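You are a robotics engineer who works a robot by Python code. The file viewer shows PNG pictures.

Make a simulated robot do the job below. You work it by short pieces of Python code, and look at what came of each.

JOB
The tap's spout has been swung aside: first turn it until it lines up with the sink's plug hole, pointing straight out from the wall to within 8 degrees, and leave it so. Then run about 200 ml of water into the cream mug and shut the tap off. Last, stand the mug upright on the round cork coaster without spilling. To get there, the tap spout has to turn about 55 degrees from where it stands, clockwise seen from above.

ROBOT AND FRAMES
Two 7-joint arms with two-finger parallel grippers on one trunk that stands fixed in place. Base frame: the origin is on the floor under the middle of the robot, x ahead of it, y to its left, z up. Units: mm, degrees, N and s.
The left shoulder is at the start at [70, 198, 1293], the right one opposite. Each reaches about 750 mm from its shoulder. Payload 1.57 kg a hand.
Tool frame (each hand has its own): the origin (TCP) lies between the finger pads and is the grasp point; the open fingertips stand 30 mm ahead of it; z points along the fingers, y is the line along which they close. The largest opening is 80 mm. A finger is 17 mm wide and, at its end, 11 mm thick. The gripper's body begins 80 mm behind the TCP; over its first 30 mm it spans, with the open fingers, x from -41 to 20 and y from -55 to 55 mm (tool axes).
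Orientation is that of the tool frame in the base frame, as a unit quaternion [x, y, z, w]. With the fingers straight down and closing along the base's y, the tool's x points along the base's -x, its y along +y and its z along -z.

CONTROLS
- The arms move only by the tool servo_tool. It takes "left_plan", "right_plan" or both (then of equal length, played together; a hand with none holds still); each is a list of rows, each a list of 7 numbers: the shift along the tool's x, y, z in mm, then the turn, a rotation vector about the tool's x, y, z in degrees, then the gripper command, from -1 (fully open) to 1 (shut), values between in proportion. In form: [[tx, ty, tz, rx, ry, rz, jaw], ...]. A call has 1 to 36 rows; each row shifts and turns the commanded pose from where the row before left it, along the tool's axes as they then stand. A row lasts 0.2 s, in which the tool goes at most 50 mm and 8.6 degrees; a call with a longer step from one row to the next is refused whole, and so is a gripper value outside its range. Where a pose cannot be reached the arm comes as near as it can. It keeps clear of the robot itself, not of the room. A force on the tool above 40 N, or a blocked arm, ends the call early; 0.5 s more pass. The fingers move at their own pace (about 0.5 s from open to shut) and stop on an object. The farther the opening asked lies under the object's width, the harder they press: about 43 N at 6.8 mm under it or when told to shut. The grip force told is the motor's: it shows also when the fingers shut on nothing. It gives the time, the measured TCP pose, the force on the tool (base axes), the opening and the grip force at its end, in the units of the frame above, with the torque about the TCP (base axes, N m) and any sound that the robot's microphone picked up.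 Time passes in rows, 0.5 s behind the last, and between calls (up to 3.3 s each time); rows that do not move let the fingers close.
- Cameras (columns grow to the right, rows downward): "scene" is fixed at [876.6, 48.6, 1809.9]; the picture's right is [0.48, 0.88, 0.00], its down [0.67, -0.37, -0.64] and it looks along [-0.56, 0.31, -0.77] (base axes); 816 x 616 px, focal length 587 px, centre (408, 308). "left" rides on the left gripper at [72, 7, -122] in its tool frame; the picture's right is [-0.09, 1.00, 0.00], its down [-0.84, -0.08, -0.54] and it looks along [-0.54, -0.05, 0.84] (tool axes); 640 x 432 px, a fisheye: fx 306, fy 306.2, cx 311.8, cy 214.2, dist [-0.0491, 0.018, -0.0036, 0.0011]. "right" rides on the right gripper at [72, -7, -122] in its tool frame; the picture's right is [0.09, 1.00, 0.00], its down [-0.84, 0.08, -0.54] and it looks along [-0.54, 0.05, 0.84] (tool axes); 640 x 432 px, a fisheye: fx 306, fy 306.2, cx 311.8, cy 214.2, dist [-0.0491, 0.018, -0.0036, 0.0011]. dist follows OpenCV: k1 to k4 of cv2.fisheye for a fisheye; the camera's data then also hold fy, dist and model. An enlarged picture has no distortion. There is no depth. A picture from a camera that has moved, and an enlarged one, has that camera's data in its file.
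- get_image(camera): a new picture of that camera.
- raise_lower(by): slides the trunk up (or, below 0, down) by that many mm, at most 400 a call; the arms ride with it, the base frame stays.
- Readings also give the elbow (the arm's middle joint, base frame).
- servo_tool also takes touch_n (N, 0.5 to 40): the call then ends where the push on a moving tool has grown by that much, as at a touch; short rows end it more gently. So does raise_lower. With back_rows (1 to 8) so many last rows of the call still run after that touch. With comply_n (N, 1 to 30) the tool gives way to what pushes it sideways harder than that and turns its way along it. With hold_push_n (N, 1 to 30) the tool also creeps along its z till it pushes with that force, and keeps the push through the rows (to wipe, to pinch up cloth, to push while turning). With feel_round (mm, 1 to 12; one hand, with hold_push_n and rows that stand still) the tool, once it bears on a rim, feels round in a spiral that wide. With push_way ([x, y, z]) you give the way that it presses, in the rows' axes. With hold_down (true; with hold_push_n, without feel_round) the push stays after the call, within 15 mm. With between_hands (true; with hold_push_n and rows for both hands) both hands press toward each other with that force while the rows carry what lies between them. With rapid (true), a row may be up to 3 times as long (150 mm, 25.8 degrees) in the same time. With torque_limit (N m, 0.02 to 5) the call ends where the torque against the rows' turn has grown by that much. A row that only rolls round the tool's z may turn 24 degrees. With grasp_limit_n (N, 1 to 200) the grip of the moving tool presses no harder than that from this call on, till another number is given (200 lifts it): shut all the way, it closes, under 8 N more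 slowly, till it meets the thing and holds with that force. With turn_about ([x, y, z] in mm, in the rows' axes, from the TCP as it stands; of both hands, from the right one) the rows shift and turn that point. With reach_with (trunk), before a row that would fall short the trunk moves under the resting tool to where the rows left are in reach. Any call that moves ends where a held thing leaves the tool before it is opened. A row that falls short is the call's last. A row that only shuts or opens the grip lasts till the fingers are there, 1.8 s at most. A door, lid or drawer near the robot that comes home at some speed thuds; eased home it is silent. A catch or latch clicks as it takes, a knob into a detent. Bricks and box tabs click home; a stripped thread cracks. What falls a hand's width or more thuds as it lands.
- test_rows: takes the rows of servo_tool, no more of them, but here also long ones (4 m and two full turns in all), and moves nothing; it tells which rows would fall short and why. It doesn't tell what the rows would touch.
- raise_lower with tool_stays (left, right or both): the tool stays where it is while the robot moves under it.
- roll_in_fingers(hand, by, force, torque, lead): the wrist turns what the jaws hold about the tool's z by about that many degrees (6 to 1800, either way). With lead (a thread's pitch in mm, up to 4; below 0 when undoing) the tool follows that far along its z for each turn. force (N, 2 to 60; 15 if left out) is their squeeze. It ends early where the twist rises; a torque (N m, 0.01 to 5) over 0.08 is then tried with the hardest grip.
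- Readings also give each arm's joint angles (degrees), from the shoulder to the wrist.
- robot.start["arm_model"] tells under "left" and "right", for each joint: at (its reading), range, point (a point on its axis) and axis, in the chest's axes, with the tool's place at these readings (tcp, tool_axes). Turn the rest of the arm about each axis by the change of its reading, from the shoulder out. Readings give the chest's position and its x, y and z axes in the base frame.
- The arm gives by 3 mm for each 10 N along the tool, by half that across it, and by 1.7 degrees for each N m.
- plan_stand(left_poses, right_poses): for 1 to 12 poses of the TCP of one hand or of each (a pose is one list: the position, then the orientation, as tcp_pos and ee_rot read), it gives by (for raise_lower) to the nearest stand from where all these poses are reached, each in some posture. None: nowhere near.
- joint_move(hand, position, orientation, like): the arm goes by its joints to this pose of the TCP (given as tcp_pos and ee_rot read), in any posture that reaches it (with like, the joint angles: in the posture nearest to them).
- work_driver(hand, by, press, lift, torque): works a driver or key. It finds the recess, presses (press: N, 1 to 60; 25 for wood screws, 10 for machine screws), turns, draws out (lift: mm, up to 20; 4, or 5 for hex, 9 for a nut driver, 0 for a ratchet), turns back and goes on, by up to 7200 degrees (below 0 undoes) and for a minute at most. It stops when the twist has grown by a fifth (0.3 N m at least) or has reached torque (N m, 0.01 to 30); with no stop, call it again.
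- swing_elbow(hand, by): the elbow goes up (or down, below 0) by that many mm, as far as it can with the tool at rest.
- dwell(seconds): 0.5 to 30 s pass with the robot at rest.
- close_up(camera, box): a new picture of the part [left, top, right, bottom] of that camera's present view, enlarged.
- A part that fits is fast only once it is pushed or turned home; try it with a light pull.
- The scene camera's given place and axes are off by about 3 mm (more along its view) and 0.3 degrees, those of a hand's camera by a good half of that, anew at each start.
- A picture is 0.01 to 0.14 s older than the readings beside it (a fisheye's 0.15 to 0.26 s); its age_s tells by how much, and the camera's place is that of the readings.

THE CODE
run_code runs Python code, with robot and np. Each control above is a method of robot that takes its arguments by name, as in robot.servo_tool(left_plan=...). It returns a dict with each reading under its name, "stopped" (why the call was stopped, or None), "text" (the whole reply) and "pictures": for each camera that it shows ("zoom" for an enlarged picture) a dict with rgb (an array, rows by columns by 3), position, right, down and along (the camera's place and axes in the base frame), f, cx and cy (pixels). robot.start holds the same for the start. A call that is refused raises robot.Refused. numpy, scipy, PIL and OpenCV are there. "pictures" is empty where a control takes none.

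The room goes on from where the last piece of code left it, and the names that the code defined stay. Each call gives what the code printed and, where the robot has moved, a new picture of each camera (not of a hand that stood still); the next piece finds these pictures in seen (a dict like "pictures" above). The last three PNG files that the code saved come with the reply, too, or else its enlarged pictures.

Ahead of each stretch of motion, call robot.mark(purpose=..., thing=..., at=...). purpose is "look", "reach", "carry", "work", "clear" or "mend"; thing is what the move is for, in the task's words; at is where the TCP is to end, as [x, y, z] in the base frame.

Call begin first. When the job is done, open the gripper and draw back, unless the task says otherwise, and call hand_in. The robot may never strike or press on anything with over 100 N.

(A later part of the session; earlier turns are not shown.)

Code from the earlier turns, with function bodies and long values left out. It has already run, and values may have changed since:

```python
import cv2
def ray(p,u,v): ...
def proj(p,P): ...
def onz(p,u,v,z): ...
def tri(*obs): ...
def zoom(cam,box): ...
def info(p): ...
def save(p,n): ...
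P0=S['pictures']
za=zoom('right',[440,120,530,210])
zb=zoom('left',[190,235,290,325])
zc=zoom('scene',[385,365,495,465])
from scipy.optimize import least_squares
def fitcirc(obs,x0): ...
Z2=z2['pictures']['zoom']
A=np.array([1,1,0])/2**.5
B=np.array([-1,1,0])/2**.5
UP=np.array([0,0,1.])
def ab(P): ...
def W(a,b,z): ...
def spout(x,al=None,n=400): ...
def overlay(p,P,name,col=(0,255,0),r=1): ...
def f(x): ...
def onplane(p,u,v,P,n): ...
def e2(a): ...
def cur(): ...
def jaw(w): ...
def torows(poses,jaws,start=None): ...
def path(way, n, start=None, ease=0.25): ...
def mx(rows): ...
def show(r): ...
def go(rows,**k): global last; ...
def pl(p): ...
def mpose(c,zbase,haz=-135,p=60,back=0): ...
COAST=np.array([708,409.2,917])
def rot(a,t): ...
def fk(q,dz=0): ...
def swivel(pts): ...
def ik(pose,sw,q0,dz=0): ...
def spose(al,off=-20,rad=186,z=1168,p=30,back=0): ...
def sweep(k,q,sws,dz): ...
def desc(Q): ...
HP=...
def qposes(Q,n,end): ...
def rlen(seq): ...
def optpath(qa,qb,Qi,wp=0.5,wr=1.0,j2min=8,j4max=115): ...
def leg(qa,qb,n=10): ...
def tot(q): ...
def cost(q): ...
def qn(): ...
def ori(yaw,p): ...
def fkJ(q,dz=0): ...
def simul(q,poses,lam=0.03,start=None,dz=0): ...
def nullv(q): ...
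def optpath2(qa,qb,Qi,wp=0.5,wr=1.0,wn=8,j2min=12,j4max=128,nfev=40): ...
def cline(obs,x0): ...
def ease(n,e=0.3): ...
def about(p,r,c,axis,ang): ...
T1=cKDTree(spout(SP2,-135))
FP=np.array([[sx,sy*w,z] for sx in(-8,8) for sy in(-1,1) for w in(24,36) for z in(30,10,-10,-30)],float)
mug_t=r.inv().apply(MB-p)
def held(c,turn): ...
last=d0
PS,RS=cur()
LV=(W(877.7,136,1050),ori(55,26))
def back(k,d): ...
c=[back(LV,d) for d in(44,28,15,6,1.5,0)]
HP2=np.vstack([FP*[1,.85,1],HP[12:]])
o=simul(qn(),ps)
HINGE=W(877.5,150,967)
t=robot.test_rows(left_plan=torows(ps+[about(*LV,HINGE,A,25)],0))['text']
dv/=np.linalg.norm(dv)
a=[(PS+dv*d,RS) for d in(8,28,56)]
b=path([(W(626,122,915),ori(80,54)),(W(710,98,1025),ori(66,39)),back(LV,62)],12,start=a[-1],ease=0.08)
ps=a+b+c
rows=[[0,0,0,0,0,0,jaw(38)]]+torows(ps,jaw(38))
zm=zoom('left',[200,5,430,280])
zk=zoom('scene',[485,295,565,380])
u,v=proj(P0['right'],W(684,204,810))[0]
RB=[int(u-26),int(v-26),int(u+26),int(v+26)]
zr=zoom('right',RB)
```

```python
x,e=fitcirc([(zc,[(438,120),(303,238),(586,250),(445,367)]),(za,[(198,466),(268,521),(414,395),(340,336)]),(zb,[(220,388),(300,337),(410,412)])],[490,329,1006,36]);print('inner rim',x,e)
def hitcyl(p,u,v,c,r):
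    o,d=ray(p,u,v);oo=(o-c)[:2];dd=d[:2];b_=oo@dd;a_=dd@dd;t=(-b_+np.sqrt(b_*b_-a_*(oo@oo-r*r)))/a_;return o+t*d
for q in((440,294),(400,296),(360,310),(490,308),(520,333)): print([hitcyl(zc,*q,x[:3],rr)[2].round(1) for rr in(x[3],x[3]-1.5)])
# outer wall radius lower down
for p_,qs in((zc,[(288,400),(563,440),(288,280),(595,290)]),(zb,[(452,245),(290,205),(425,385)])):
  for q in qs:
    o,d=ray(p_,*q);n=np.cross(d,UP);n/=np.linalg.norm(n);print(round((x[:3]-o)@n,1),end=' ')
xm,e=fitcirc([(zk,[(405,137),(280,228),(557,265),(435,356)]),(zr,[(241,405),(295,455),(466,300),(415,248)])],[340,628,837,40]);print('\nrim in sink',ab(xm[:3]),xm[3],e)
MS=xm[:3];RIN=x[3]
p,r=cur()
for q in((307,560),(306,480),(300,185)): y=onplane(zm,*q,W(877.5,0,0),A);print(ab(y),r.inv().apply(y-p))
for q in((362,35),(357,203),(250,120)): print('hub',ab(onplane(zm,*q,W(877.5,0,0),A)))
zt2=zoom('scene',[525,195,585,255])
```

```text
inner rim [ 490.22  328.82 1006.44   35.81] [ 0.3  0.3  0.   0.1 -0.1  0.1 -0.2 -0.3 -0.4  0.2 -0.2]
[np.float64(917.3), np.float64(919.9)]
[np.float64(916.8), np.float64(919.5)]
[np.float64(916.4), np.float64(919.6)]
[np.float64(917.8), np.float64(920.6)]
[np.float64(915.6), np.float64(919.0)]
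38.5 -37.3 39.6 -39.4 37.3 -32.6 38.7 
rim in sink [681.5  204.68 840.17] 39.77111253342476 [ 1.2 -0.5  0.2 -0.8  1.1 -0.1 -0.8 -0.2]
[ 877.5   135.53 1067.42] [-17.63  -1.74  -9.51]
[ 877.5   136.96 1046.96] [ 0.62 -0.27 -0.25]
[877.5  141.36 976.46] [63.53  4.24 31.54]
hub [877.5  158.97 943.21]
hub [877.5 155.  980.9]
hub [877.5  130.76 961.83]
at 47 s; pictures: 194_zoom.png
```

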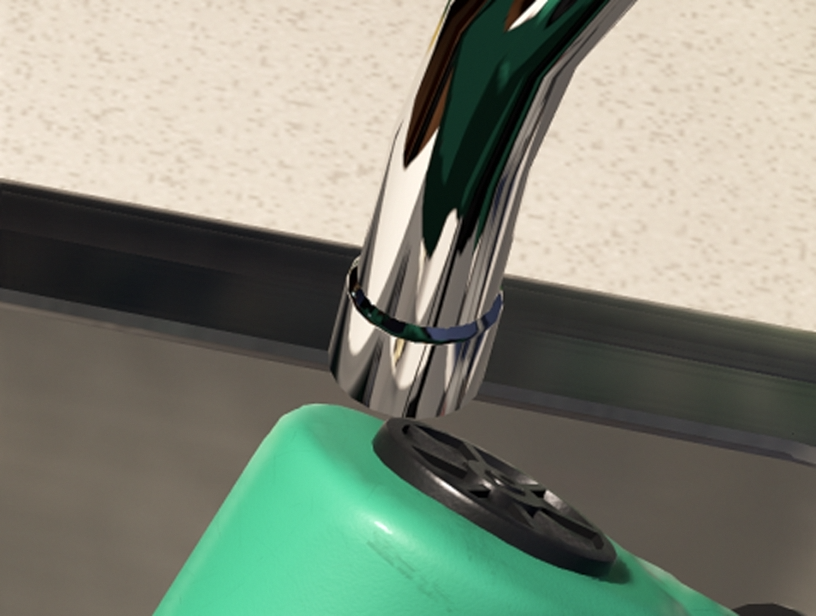

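```python
def fitc(p,pts,z):
    return np.r_[least_squares(lambda x:[np.hypot(*(onz(p,u,v,z)[:2]-x))-39.9 for u,v in pts],[340,628]).x,z]
CS=fitc(zk,[(405,137),(280,228),(557,265),(435,356)],838);CR=fitc(zr,[(241,405),(295,455),(466,300),(415,248)],838)
SB=[485,295,565,380];ZK0,ZR0=zk,zr
def enh(p,c,half=190,ticks=True):
    im=(255*np.clip(p['rgb']/150.,0,1)**0.6).astype(np.uint8).copy()
    az=np.degrees(np.arctan2(*(c-p['position'])[[1,0]]))
    if ticks:
      for d in range(10,90,10):
        for da in(-25,25):
            u,v=proj(p,c+e2(az+da)*(35.8-1.6*d/87)-UP*d)[0];cv2.circle(im,(int(round(u)),int(round(v))),1,(255,0,0) if d in(30,60) else (0,255,0),-1)
    u,v=proj(p,c)[0].astype(int);return cv2.resize(im[v-half:v+half,u-half:u+half],None,fx=1.7,fy=1.7,interpolation=cv2.INTER_CUBIC)
save(np.hstack([enh(ZK0,CS),enh(ZR0,CR)]),'ref.png')
HINGE=W(877.5,152,962)
robot.mark(purpose='work',thing="the tap's lever",at=about(*cur(),HINGE,A,5)[0].tolist())
go([[0,0,0,0,0,0,1]],grasp_limit_n=20)
assert last['left_opening']<14
LC=cur()
go(torows([about(*LC,HINGE,A,t) for t in(1.5,3,4.5)],1),touch_n=14)
print(last['text'][-330:])
k1=zoom('scene',SB);r1=zoom('right',RB)
save(np.hstack([enh(k1,CS),enh(r1,CR)]),'now.png')
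```

```text
t 49.7 stop None tcp [525.9, 716.7, 1048.0] ab [ 878.65  134.92 1048.  ] F [3.5, -2.5, -0.7] T [0.15, 0.27, 0.02] open 12.4 21.2 
  q [32.3, 50.2, -17.4, 42.4, -3.7, -31.0, 65.1] elbow [181.7, 383.5, 1168.3] chest [4.8, 0.7, 1294.2] None
t 50.7 stop None tcp [525.9, 716.7, 1048.1] ab [ 878.65  134.92 1048.1 ] F [-2.3, 2.5, 3.2] T [-0.21, -0.13, -0.03] open 11.6 17.7 
  q [35.0, 48.7, -19.5, 39.0, -8.4, -31.1, 66.1] elbow [189.0, 379.9, 1168.7] chest [0.7, 2.7, 1293.5] None
ht_joint angles: [116.8, 19.8, -75.5, 96.9, 119.4, -108.5, 85.4]
right_elbow: [281.2, -260.1, 1408.6]
left joints allow a turn about the tool's z of: [300.0, -140.0]
trunk travel left (down, up): [-867.0, 73.0]
chest position: [0.7, 2.7, 1293.5]
chest axes: [[1.0, 0.0009, -0.0008], [-0.0009, 1.0, -0.0018], [0.0008, 0.0018, 1.0]]
at 51 s; pictures: scene, left, ref.png, now.png
```

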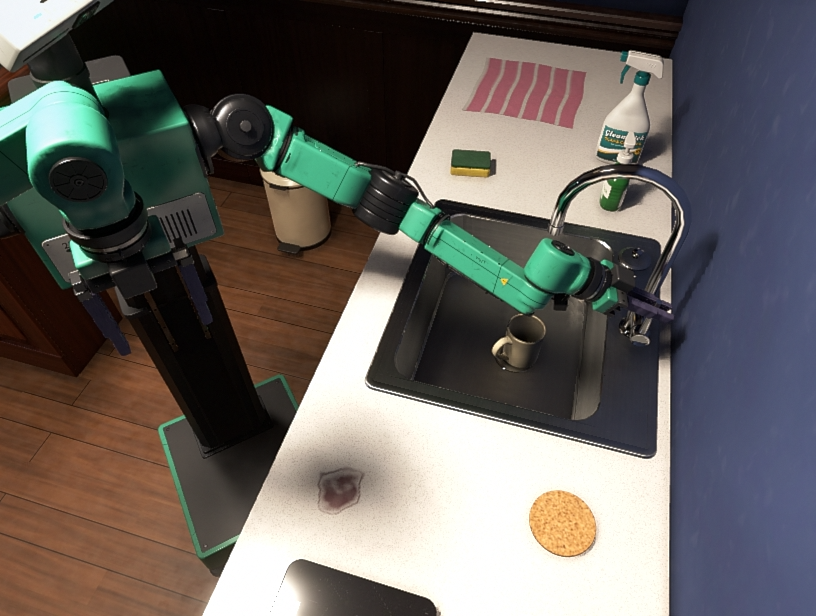

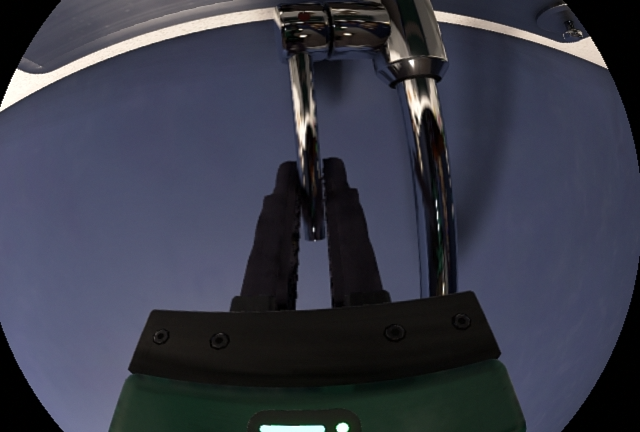

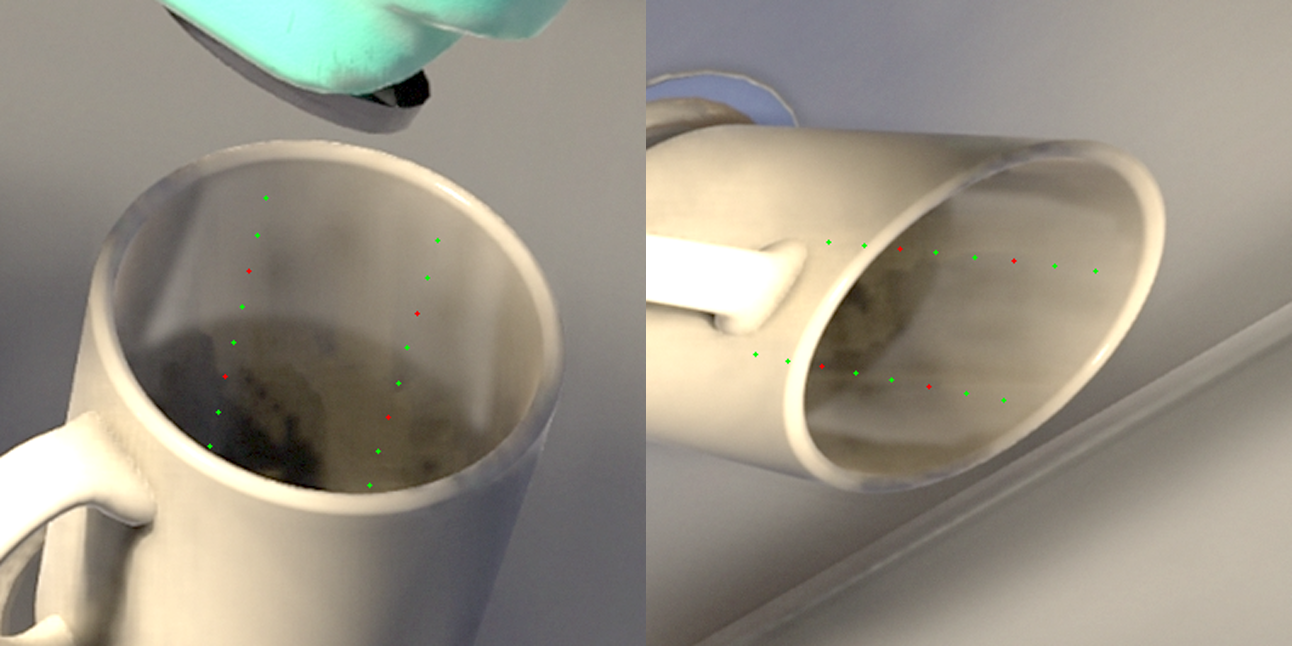

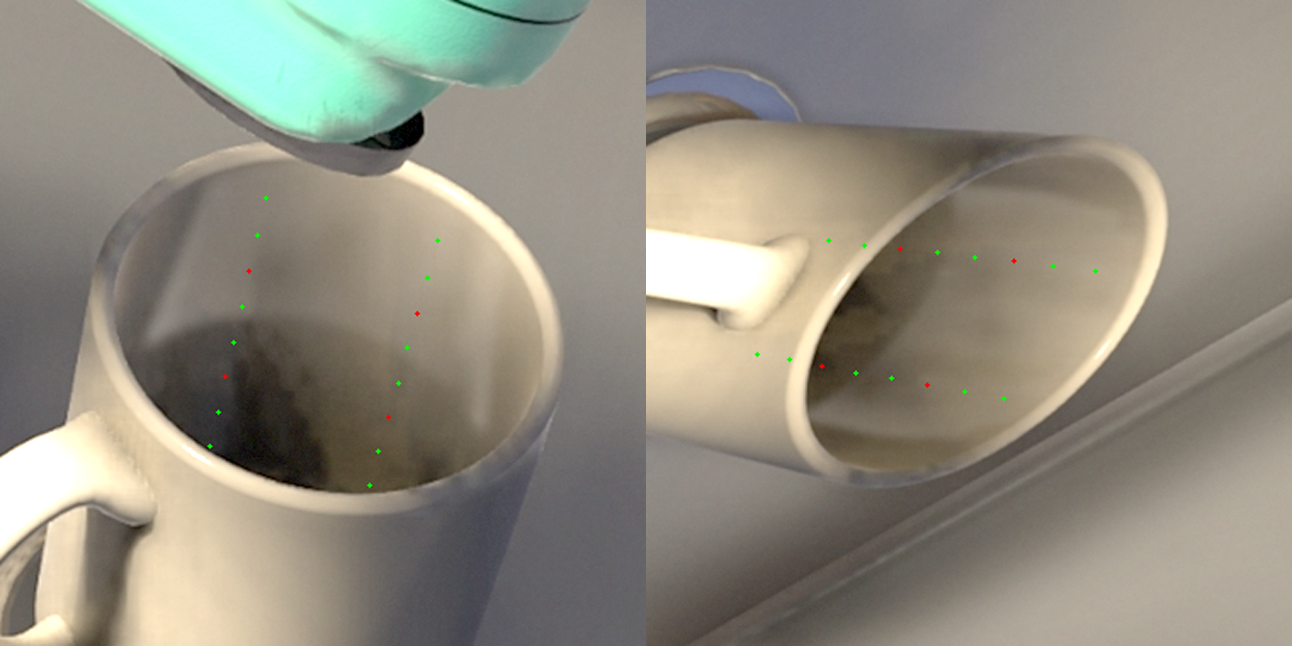

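```python
def shift(v,n=1,j=1,rv=(0,0,0)):
    r=cur()[1];return [[float(x) for x in list(r.inv().apply(np.array(v)/n))+list(r.inv().apply(np.array(rv,float)/n))+[j]]]*n
def look():
    k=zoom('scene',SB);r_=zoom('right',RB);save(np.hstack([enh(k,CS),enh(r_,CR)]),'now.png');return k,r_
go(shift(-B*5-UP*1,2),touch_n=8);print('F ab',ab(last['left_ft_force']),'T ab',ab(last['left_torque']))
print(last['text'][-200:])
k2,r2=look()
```

```text
t 51.9 stop stopped in row 2 (left hand): the force on the tool changed by as much as was asked; the commanded pose now lies on the row's line, as far along as the tool got tcp [525.9, 716.7, 1048.1] ab [ 878.65  134.92 1048.1 ] F [-2.5, 2.5, 0.5] T [0.02, -0.14, -0.06] open 11.5 17.8 
  q [34.6, 48.9, -19.1, 39.5, -8.5, -31.6, 66.3] elbow [189.5, 379.5, 1168.9] chest [2.4, 2.0, 1293.0] None
F ab [0.   3.54 0.5 ] T ab [-0.08 -0.11 -0.06]
05, 1.0, -0.002], [0.0013, 0.002, 1.0]]
stopped in row 2 (left hand): the force on the tool changed by as much as was asked; the commanded pose now lies on the row's line, as far along as the tool got
at 52 s; pictures: scene, now.png
```

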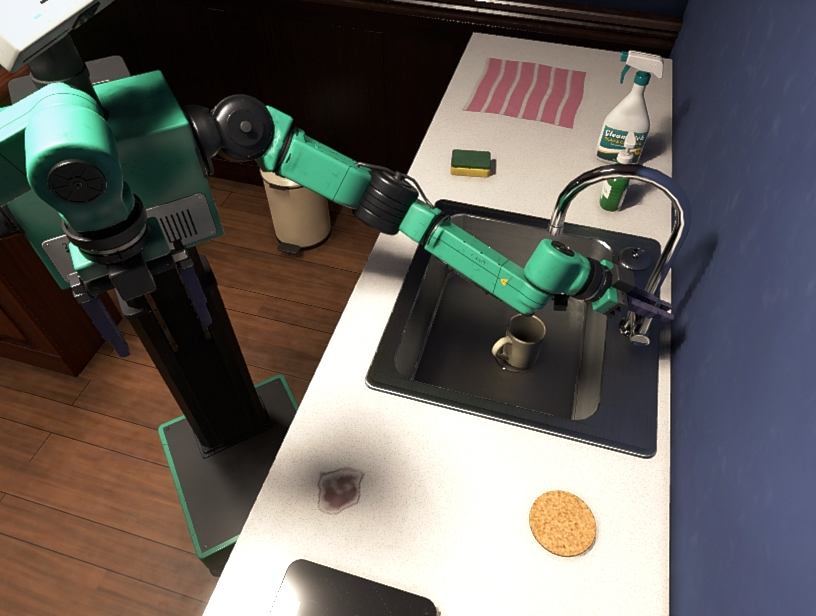

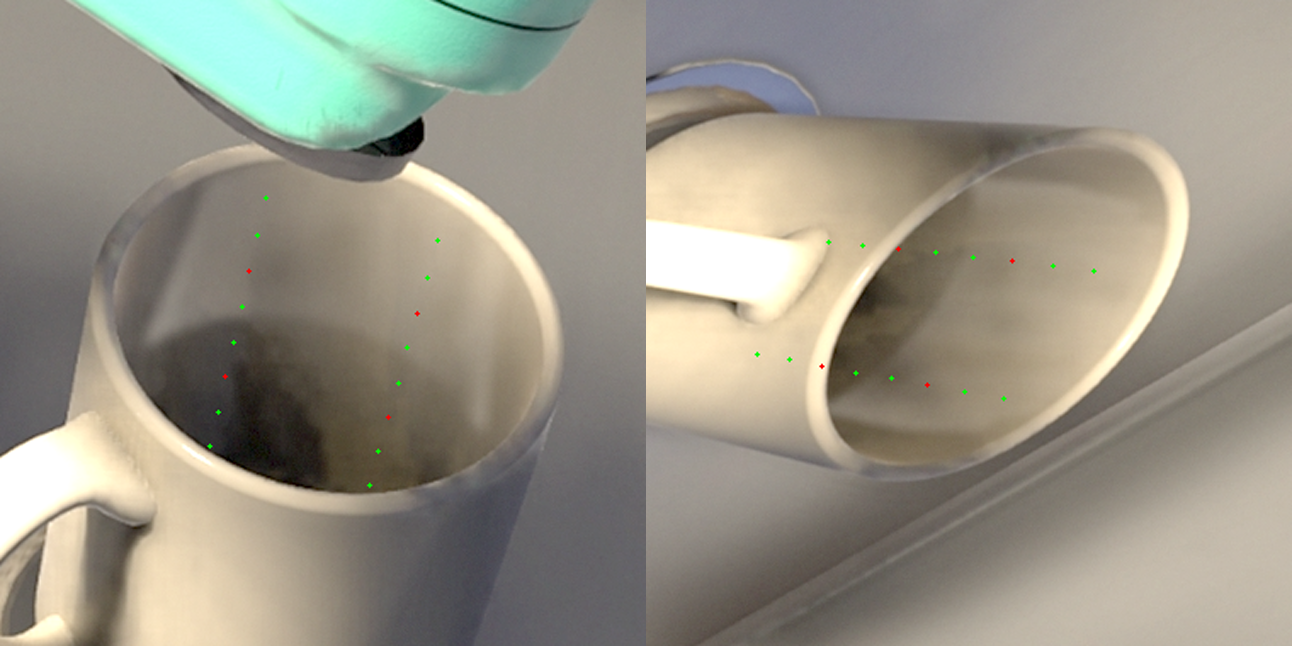

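```python
p,r=cur();rv=(LC[1]*r.inv()).as_rotvec(degrees=True);print(ab(rv))
robot.mark(purpose='work',thing="the tap's lever",at=(p-A*9).tolist())
go(shift(-A*9+B*2.5,3,rv=rv),touch_n=12);print('F ab',ab(last['left_ft_force']),'T ab',ab(last['left_torque']))
print(last['text'][-200:])
k3,r3=look()
```

```text
[-3.44  0.25 -0.51]
t 52.9 stop None tcp [520.0, 709.5, 1047.7] ab [ 869.39  134.   1047.7 ] F [3.5, 3.1, 1.1] T [0.34, 0.22, -0.08] open 11.7 18.3 
  q [27.5, 51.3, -15.2, 47.9, -4.5, -33.4, 65.7] elbow [169.2, 389.8, 1163.2] chest [4.3, 3.2, 1293.9] None
F ab [ 4.67 -0.28  1.1 ] T ab [ 0.4  -0.08 -0.08]
ut the tool's z of: [300.0, -180.0]
trunk travel left (down, up): [-867.0, 73.0]
chest position: [4.3, 3.2, 1293.9]
chest axes: [[1.0, -0.0004, -0.0032], [0.0004, 1.0, -0.0021], [0.0032, 0.0021, 1.0]]
at 54 s; pictures: scene, left, now.png
```

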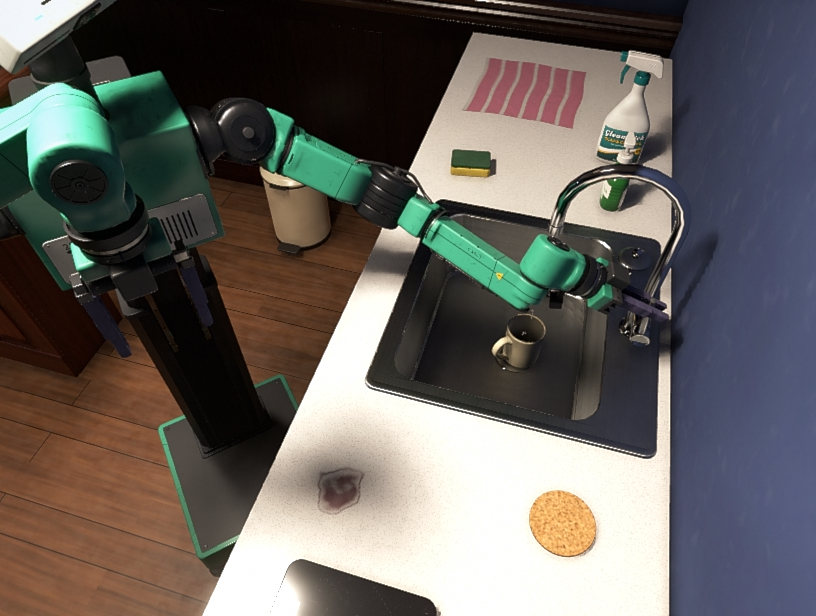

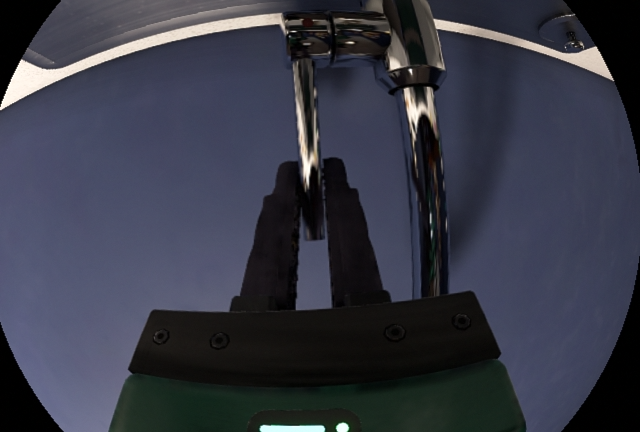

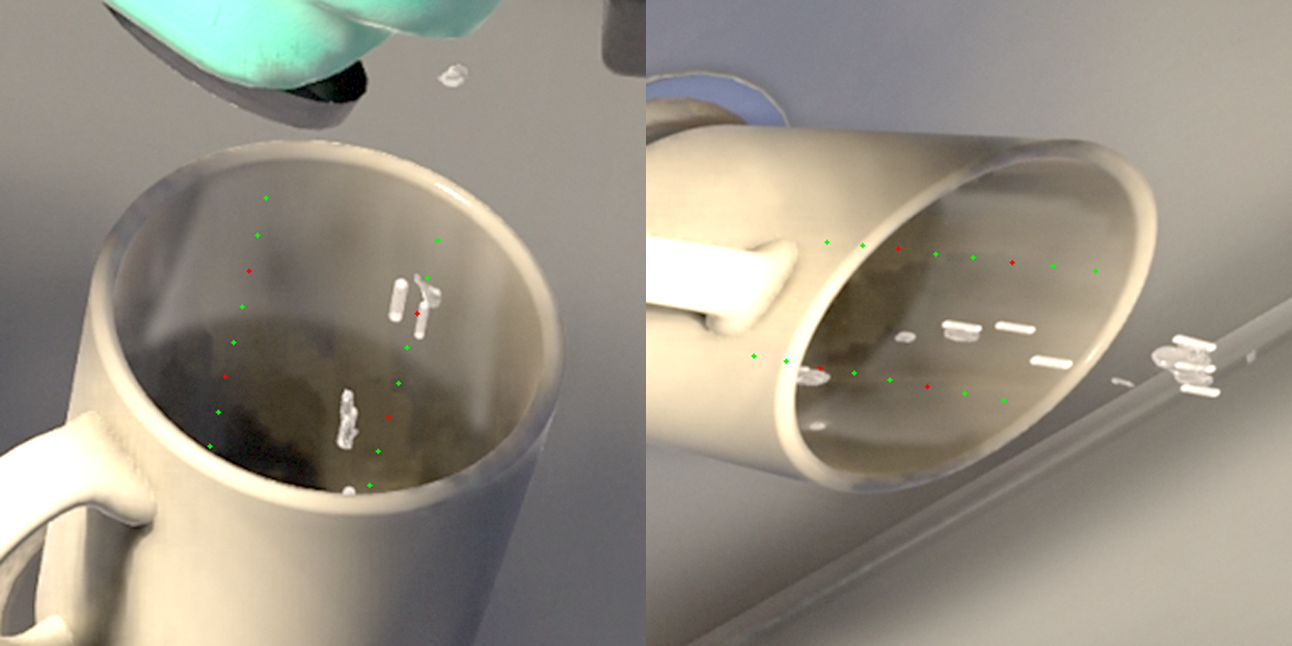

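```python
last=robot.dwell(seconds=0.5);show(last)
k4,r4=look()
```

```text
t 57.7 stop None tcp [519.6, 709.1, 1047.6] ab [ 868.82  134.   1047.6 ] F [4.4, 1.5, 0.8] T [0.33, 0.21, -0.06] open 11.7 18.5 
  q [27.1, 51.4, -15.0, 48.3, -4.3, -33.4, 65.8] elbow [168.5, 391.7, 1162.5] chest [4.7, 2.8, 1293.9] None
at 58 s; pictures: scene, now.png
```

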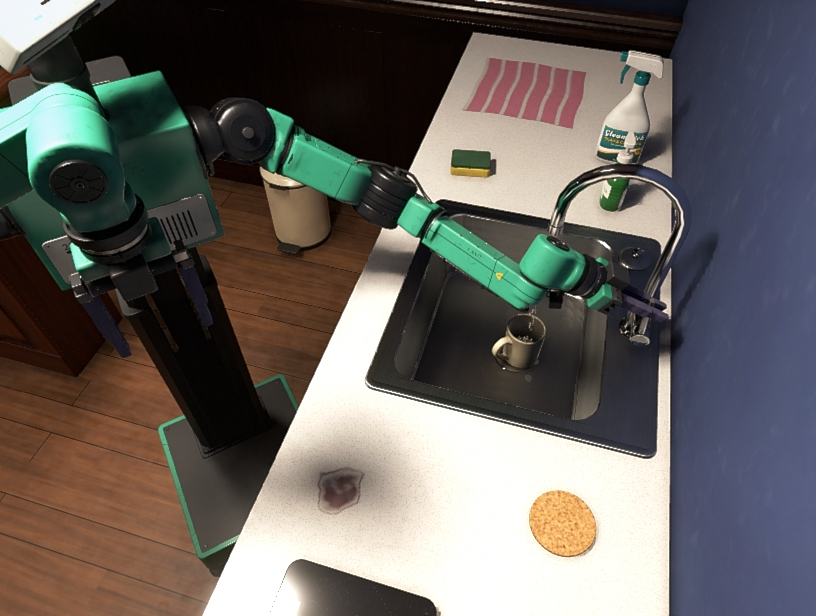

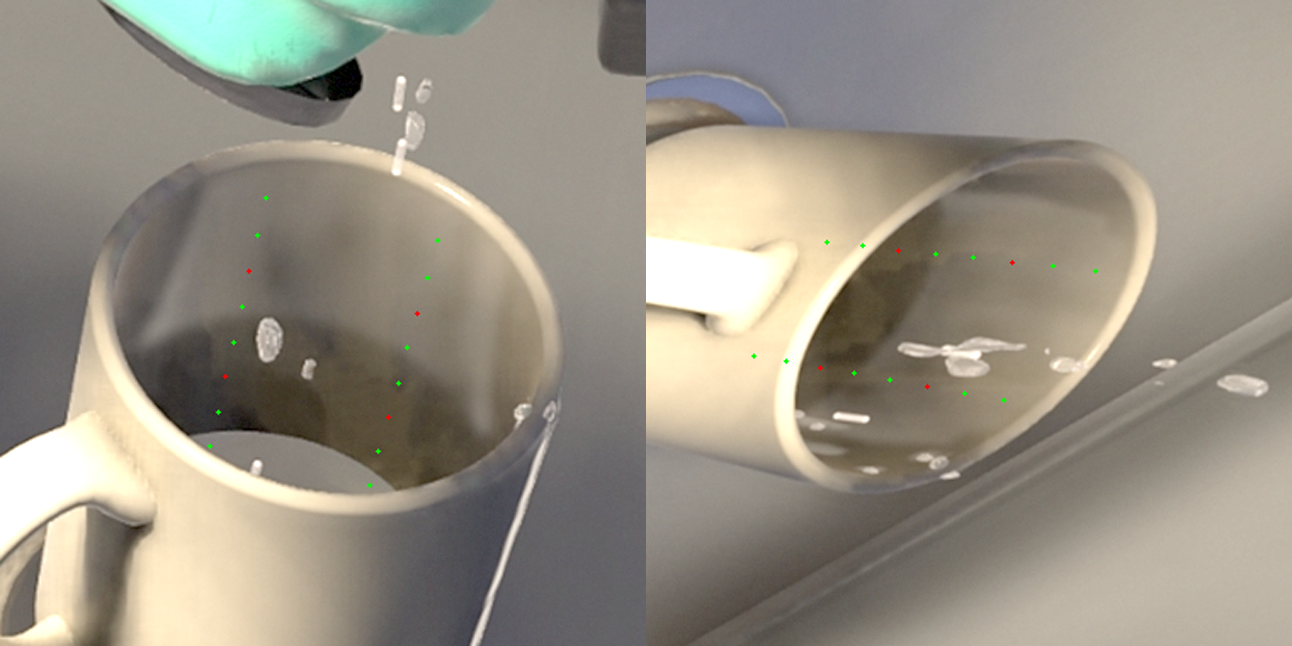

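```python
from scipy.ndimage import map_coordinates
DS=np.arange(5,82,0.25)
def prof(p,c=CS):
    az=np.degrees(np.arctan2(*(c-p['position'])[[1,0]]));g=p['rgb'][:,:,2].astype(float);out=[]
    for da in range(-24,25,3):
        uv=proj(p,[c+e2(az+da)*(35.8-1.6*d/87)-UP*d for d in DS]);out.append(map_coordinates(g,[uv[:,1],uv[:,0]],order=1))
    return np.array(out)
def level(p):
    pr=prof(p);g=np.median(pr[:,6:]-pr[:,:-6],axis=0);i=np.argmax(g);return DS[i+3],g[i].round(1)
def vol(d):
    h=87-d;r1=35.8-1.6*d/87;return np.pi*h*(34.2**2+34.2*r1+r1*r1)/3000
log=[(57.7,level(k4)[0])]
last=robot.dwell(seconds=0.5);k5=zoom('scene',SB);log.append((last['time_s'],level(k5)[0]));print(log,level(k5),vol(log[-1][1]))
save(enh(k5,CS),'now.png');save(zoom('right',[520,85,622,175]),'stream.png')
```

```text
[(57.7, np.float64(76.0)), (62.4, np.float64(67.75))] (np.float64(67.75), np.float64(37.5)) 71.4694900704011
at 63 s; pictures: scene, now.png, stream.png
```

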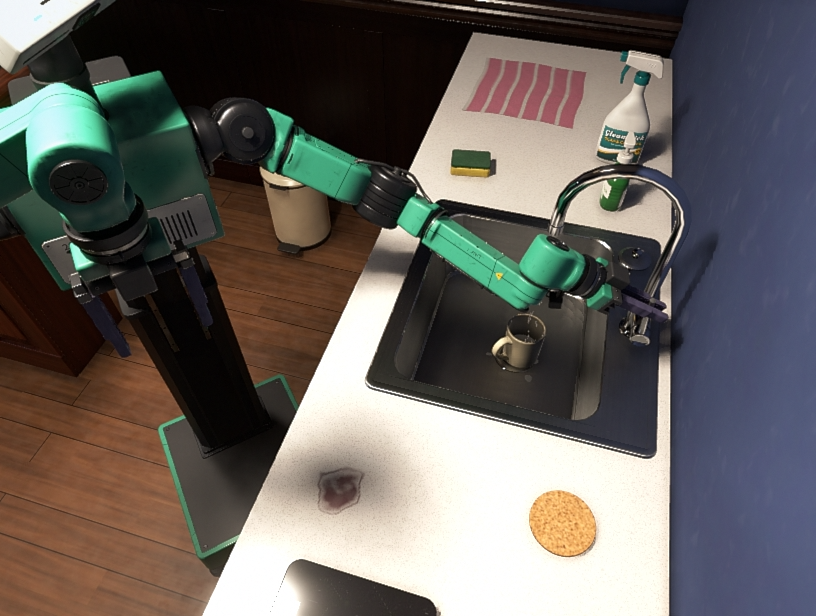

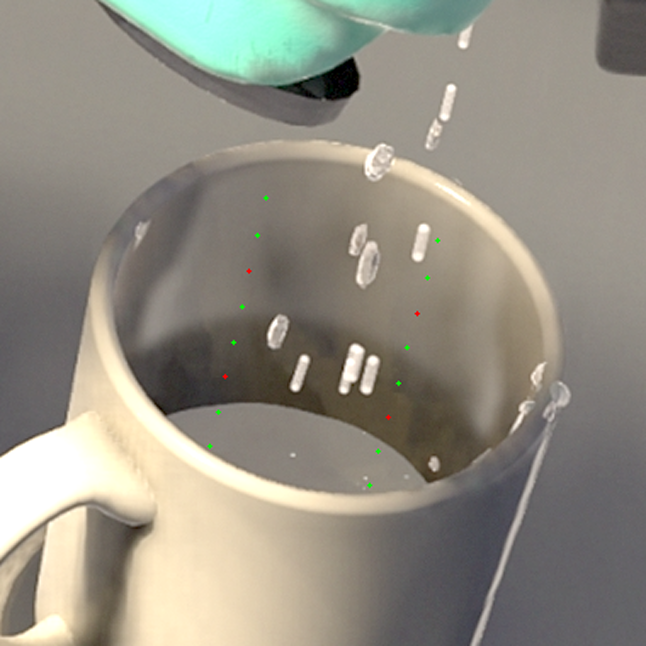

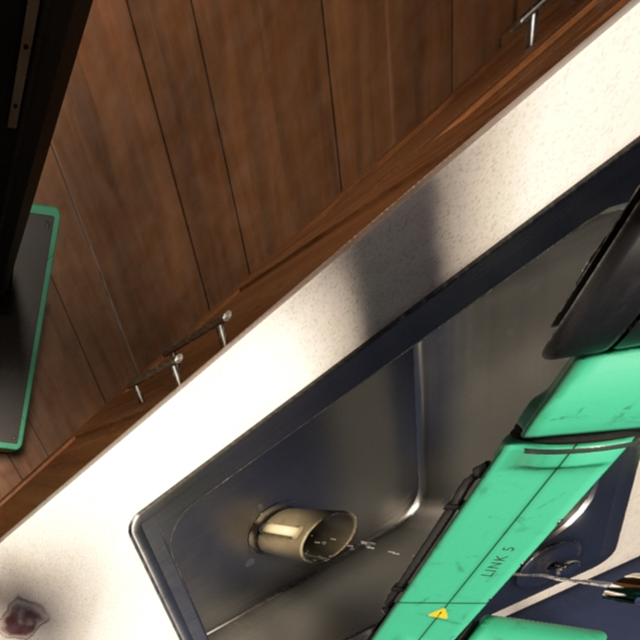

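```python
TARGET=34.5
for i in range(30):
    last=robot.dwell(seconds=0.5 if i==0 else float(np.clip(rem-0.4,0.5,2.0)));k=zoom('scene',SB);t=last['time_s']
    pred=log[-1][1]-1.7*(t-log[-1][0])
    pr=prof(k);g=np.median(pr[:,6:]-pr[:,:-6],axis=0);dd=DS[3:-3];g[np.abs(dd-pred)>5]=-99;d=dd[np.argmax(g)]
    if g.max()<5:d=pred
    log.append((t,d));print(t,round(pred,1),d,g.max().round(1),vol(d).round())
    rem=(d-TARGET)/1.68-0.9
    if rem<0.5:break
robot.mark(purpose='work',thing="the tap's lever",at=LC[0].tolist())
go(shift(A*12+UP*.5,3));print('F ab',ab(last['left_ft_force']))
last=robot.dwell(seconds=1.0);show(last);print('F ab',ab(last['left_ft_force']))
k6,r6=look();print(level(k6))
```

```text
67.5 59.1 57.25 31.9 111.0
69.9 53.2 54.0 34.1 123.0
72.3 49.9 48.75 31.8 143.0
74.7 44.7 43.5 13.9 164.0
77.1 39.4 39.0 18.1 181.0
78.9 35.9 34.0 12.8 200.0
t 80.2 stop None tcp [526.0, 715.9, 1048.0] ab [ 878.16  134.28 1048.  ] F [-2.7, -4.7, 1.2] T [0.06, 0.34, 0.07] open 11.8 19.1 
  q [34.8, 49.3, -18.6, 39.6, -3.9, -30.6, 63.2] elbow [188.7, 380.8, 1169.7] chest [2.3, -1.0, 1293.4] None
F ab [-5.23 -1.41  1.2 ]
t 81.3 stop None tcp [526.1, 715.9, 1048.0] ab [ 878.23  134.21 1048.  ] F [-1.9, -6.9, 0.9] T [0.08, 0.39, 0.08] open 11.8 19.1 
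  q [34.7, 49.3, -18.5, 39.7, -4.0, -30.7, 63.3] elbow [188.7, 380.8, 1169.7] chest [2.2, -0.6, 1293.4] None
F ab [-6.22 -3.54  0.9 ]
(np.float64(33.0), np.float64(15.9))
at 82 s; pictures: scene, left, now.png
```

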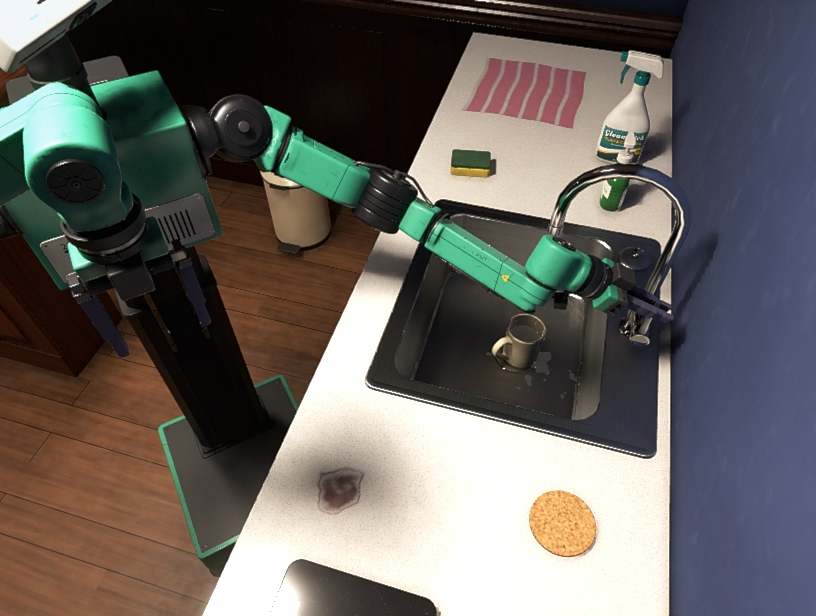

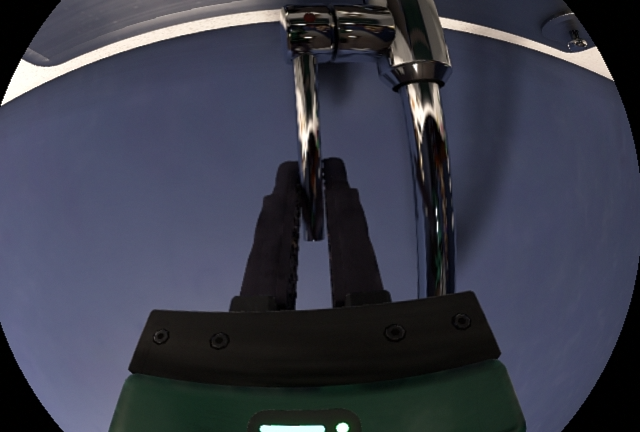

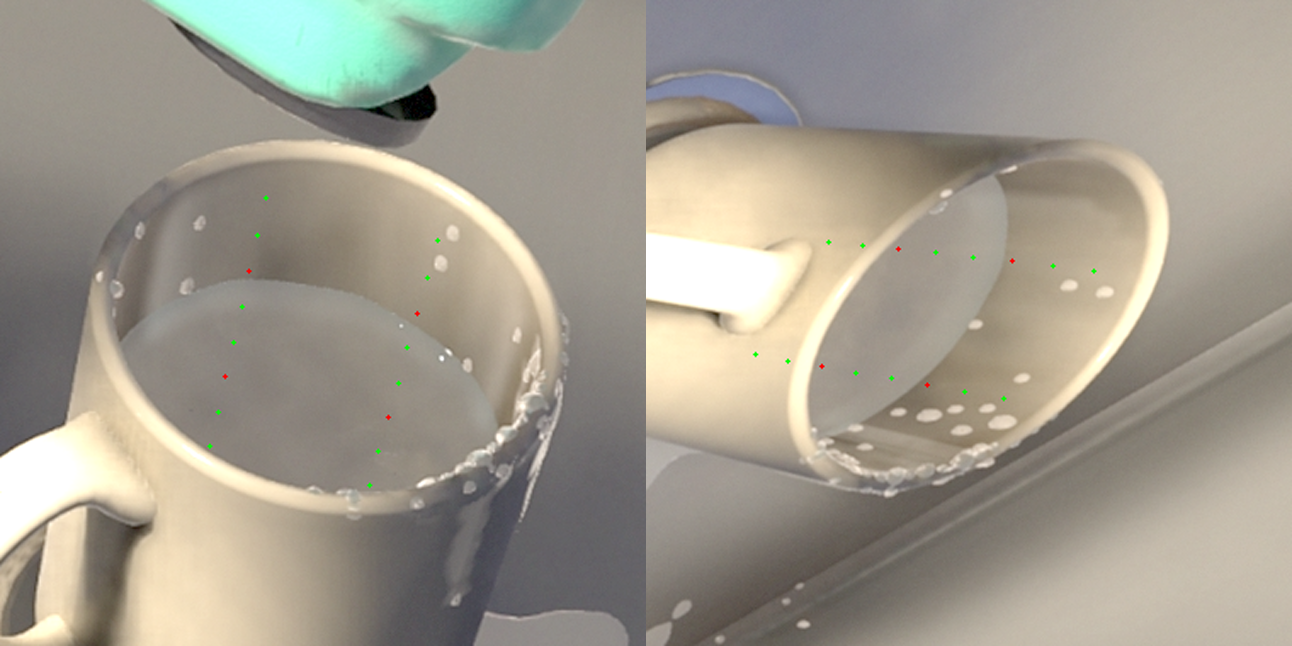

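```python
zz=zoom('scene',[600,280,680,360]);save(np.hstack([Z2['rgb'][100:560,250:700],zz['rgb'][100:560,250:700]]),'o1.png')
zm3=zoom('left',[200,5,430,280]);save(zm3,'o2.png')
save(zoom('scene',[480,300,610,420]),'o3.png')
print(level(zoom('scene',SB)))
```

```text
(np.float64(33.25), np.float64(18.5))
at 82 s; pictures: o1.png, o2.png, o3.png
```

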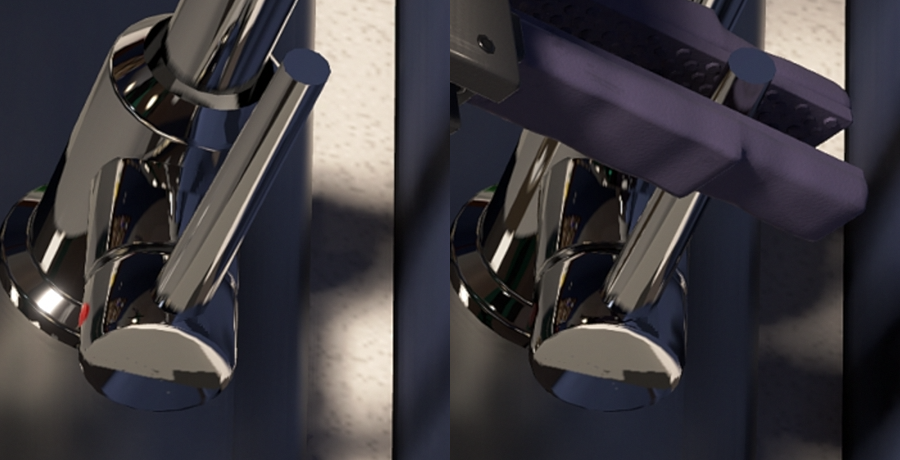

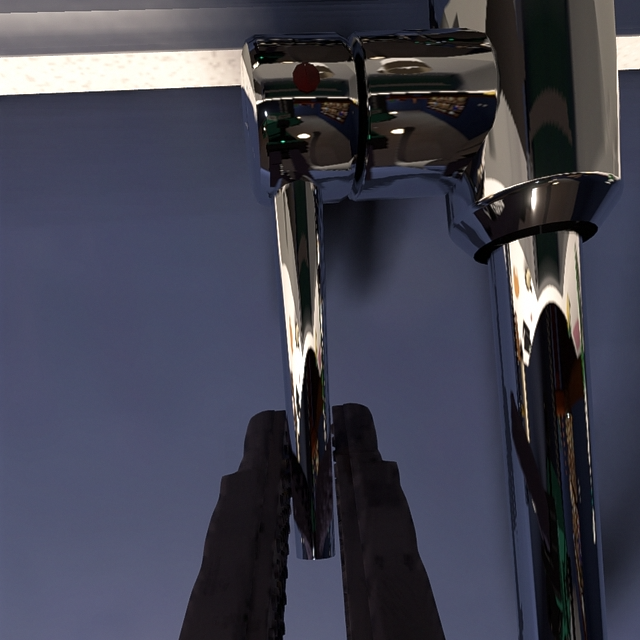

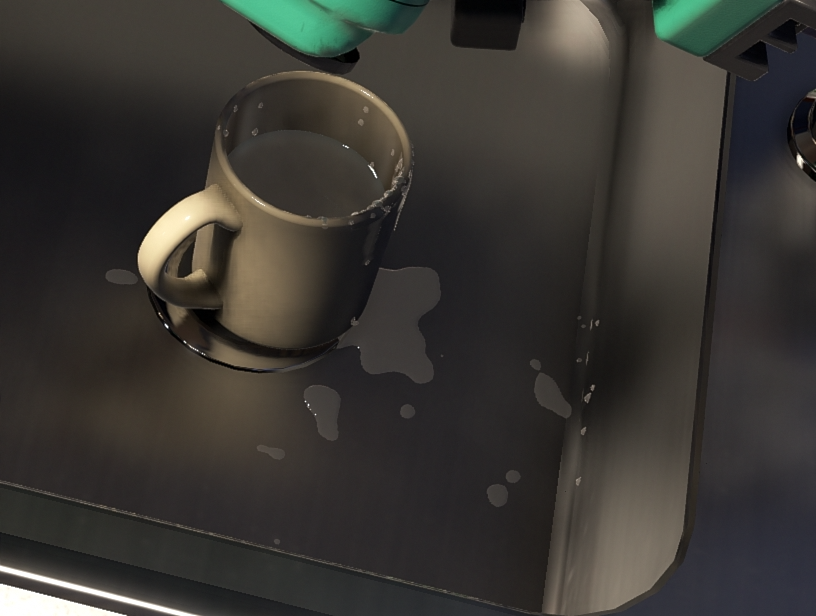

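```python
go(shift(A*3-B*1,1)+[[0,0,0,0,0,0,1]]*2+[[0,0,0,0,0,0,jaw(38)]])
k0=cur()
a=[back(k0,d) for d in(8,28,56)]
b=path([(W(710,98,1025),ori(66,39)),(W(626,122,915),ori(80,54)),(PS+dv*62,RS)],13,start=a[-1],ease=0.08)
c=[(PS+dv*d+UP*1.5,RS) for d in(44,29,17,8,2.5,0)]
ps=a+b+c;rows=torows(ps,jaw(38));print(mx(rows))
t=robot.test_rows(left_plan=rows)['text'];print(t);assert 'every' in t
robot.mark(purpose='reach',thing="the cream mug",at=PS.tolist())
go(rows,grasp_limit_n=200);print(ab(PS))
zz=zoom('scene',[600,280,680,360]);save(np.hstack([Z2['rgb'][100:560,250:700],zz['rgb'][100:560,250:700]]),'o1.png')
zm=zoom('left',[200,60,430,300]);save((255*(zm['rgb']/255.)**.55).astype(np.uint8),'o2.png')
zk=zoom('scene',[465,285,575,385]);save(zk,'o3.png')
```

```text
t 84.1 stop None tcp [530.3, 719.4, 1048.2] ab [ 883.67  133.71 1048.2 ] F [0.6, -0.1, -0.1] T [0.02, -0.02, 0.02] open 37.9 0.1 
  q [37.5, 48.4, -19.5, 36.1, -4.5, -28.8, 63.4] elbow [194.2, 381.1, 1172.9] chest [3.4, 2.9, 1293.5] None
(np.float64(31.6), np.float64(4.2))
every row is in reach
t 89.5 stop None tcp [335.7, 562.6, 792.4] ab [635.19 160.44 792.4 ] F [0.8, -1.0, 0.0] T [0.03, -0.03, -0.04] open 37.9 0.2 
  q [-3.7, 32.3, -0.7, 66.2, 1.0, -61.5, 89.3] elbow [84.7, 331.6, 1078.8] chest [2.4, 1.9, 1294.4] None
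[633.85 158.25 793.4 ]
at 90 s; pictures: scene, left, o1.png, o2.png, o3.png
```

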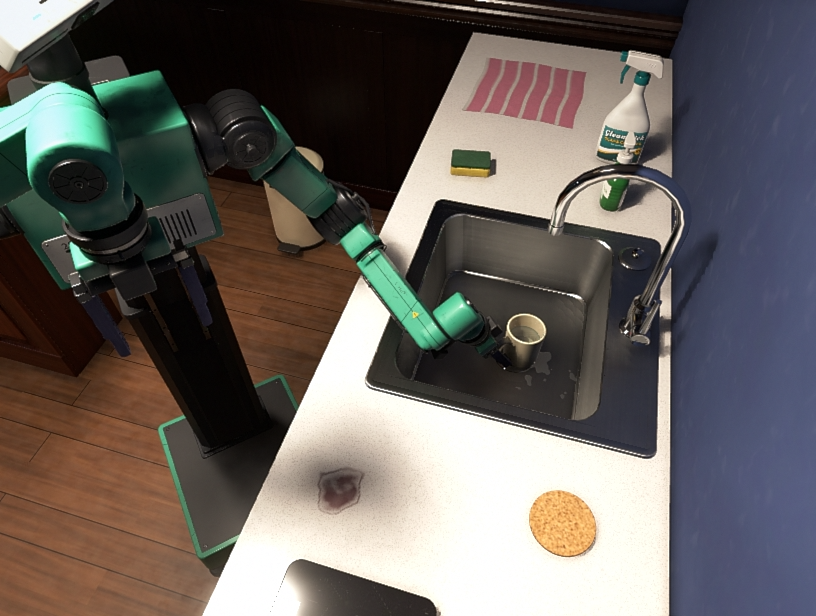

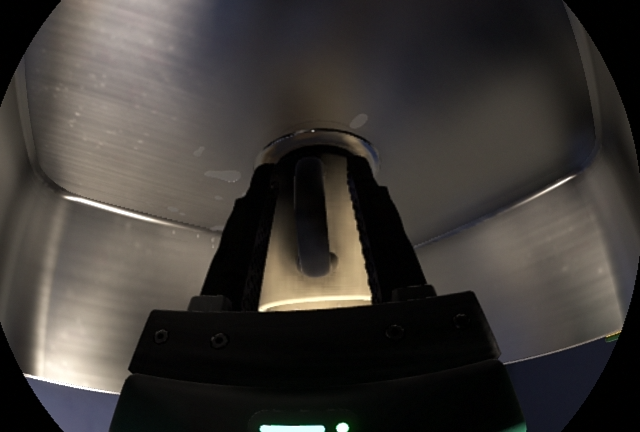

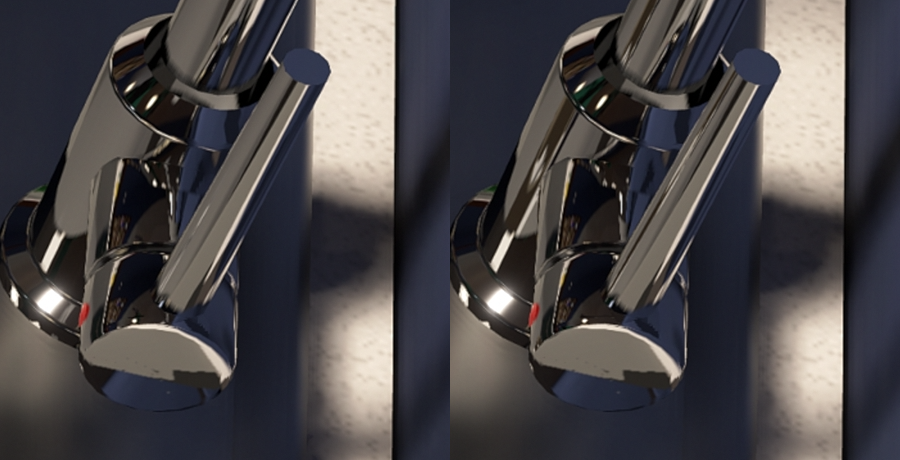

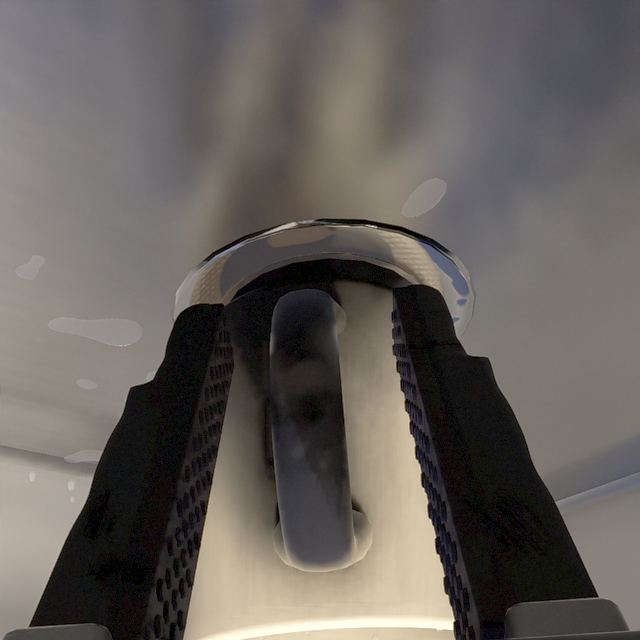

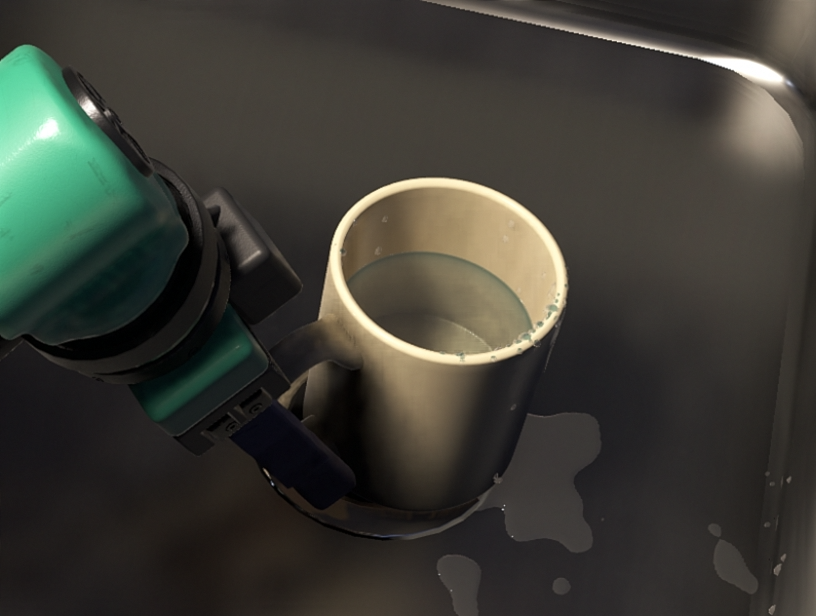

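```python
print('level',level(zk))
go([[0,-1,0,0,0,0,jaw(22)],[0,0,0,0,0,0,1]])
assert 11<last['left_opening']<17
if last['left_grasp_force']<35: go([[0,0,0,0,0,0,1]]*2)
assert last['left_grasp_force']>35
p,r=cur()
MB2=PS+RS.apply(mug_t);mug_t=r.inv().apply(MB2-p);mug_t[1]=0.3;RGm=r;print(mug_t,ab(MB2))
END=held(COAST,-62)
robot.mark(purpose='carry',thing="the cream mug",at=END[0].tolist())
go(torows([(p+UP*d,r) for d in(3,10,18,22)],1))
last=robot.dwell(seconds=1.5);show(last)
zm4=zoom('left',[200,60,430,300]);save((255*(zm4['rgb']/255.)**.55).astype(np.uint8),'o2.png')
zk=zoom('scene',[465,275,575,375]);save(zk,'o3.png')
way=[held(W(686,198,850),-1),held(W(700,135,935),-14),held(W(738,-20,960),-38),held(W(780,-180,952),-58),held(COAST+UP*14,-62)]
ps=path(way,32,ease=0.25);rows=torows(ps,1);print(mx(rows))
print(np.array([np.r_[ab(p_+r_.apply(mug_t)),ab(p_+r_.apply([100,7,-120]))] for p_,r_ in ps]).round()[::2])
print(robot.test_rows(left_plan=torows(ps+[held(COAST-UP*6,-62)],1))['text'],simul(qn(),ps)[-1])
```

```text
level (np.float64(36.75), np.float64(9.8))
t 90.9 stop None tcp [335.7, 562.9, 792.7] ab [635.41 160.65 792.7 ] F [0.1, -0.9, 0.1] T [-0.04, -0.02, -0.02] open 13.9 43.3 
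  q [-3.4, 32.3, -0.8, 65.9, 1.3, -61.5, 89.1] elbow [88.3, 332.1, 1082.1] chest [2.7, 2.0, 1294.3] None
[-29.61   0.3   78.01] [684.18 204.59 741.19]
t 92.5 stop None tcp [336.1, 564.3, 814.2] ab [636.68 161.36 814.2 ] F [-1.1, 0.2, -5.3] T [-0.32, -0.01, 0.05] open 13.9 43.1 
  q [-6.3, 34.2, 0.7, 72.7, 3.3, -66.0, 88.6] elbow [76.0, 337.5, 1087.2] chest [3.0, 3.4, 1293.1] None
t 94.0 stop None tcp [336.6, 564.0, 814.3] ab [636.82 160.8  814.3 ] F [1.4, -0.3, -4.6] T [-0.31, 0.05, 0.0] open 13.9 42.8 
  q [-6.2, 34.2, 0.6, 72.6, 3.2, -66.0, 88.6] elbow [76.0, 337.5, 1087.2] chest [2.8, 3.4, 1293.1] None
(np.float64(23.6), np.float64(3.7))
[[ 685.  205.  764.  522.   68.  868.]
 [ 685.  205.  775.  522.   68.  878.]
 [ 685.  204.  797.  522.   67.  900.]
 [ 686.  201.  828.  521.   66.  931.]
 [ 688.  192.  867.  517.   64.  969.]
 [ 694.  167.  909.  511.   56. 1012.]
 [ 700.  134.  935.  508.   41. 1038.]
 [ 710.   91.  947.  508.   24. 1050.]
 [ 723.   41.  956.  514.    0. 1059.]
 [ 736.  -11.  960.  523.  -24. 1063.]
 [ 748.  -59.  960.  535.  -49. 1062.]
 [ 760. -107.  958.  549.  -75. 1061.]
 [ 772. -151.  955.  565. -100. 1058.]
 [ 781. -183.  951.  578. -116. 1054.]
 [ 787. -201.  940.  587. -126. 1042.]
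 [ 790. -210.  932.  592. -131. 1035.]]
every row is in reach (array([ 49.15,  27.71, -35.18,  53.64,  25.11, -65.07,  36.32]), np.float64(0.004516510436779864), np.float64(31.964221273747448))
at 94 s; pictures: scene, left, o2.png, o3.png
```

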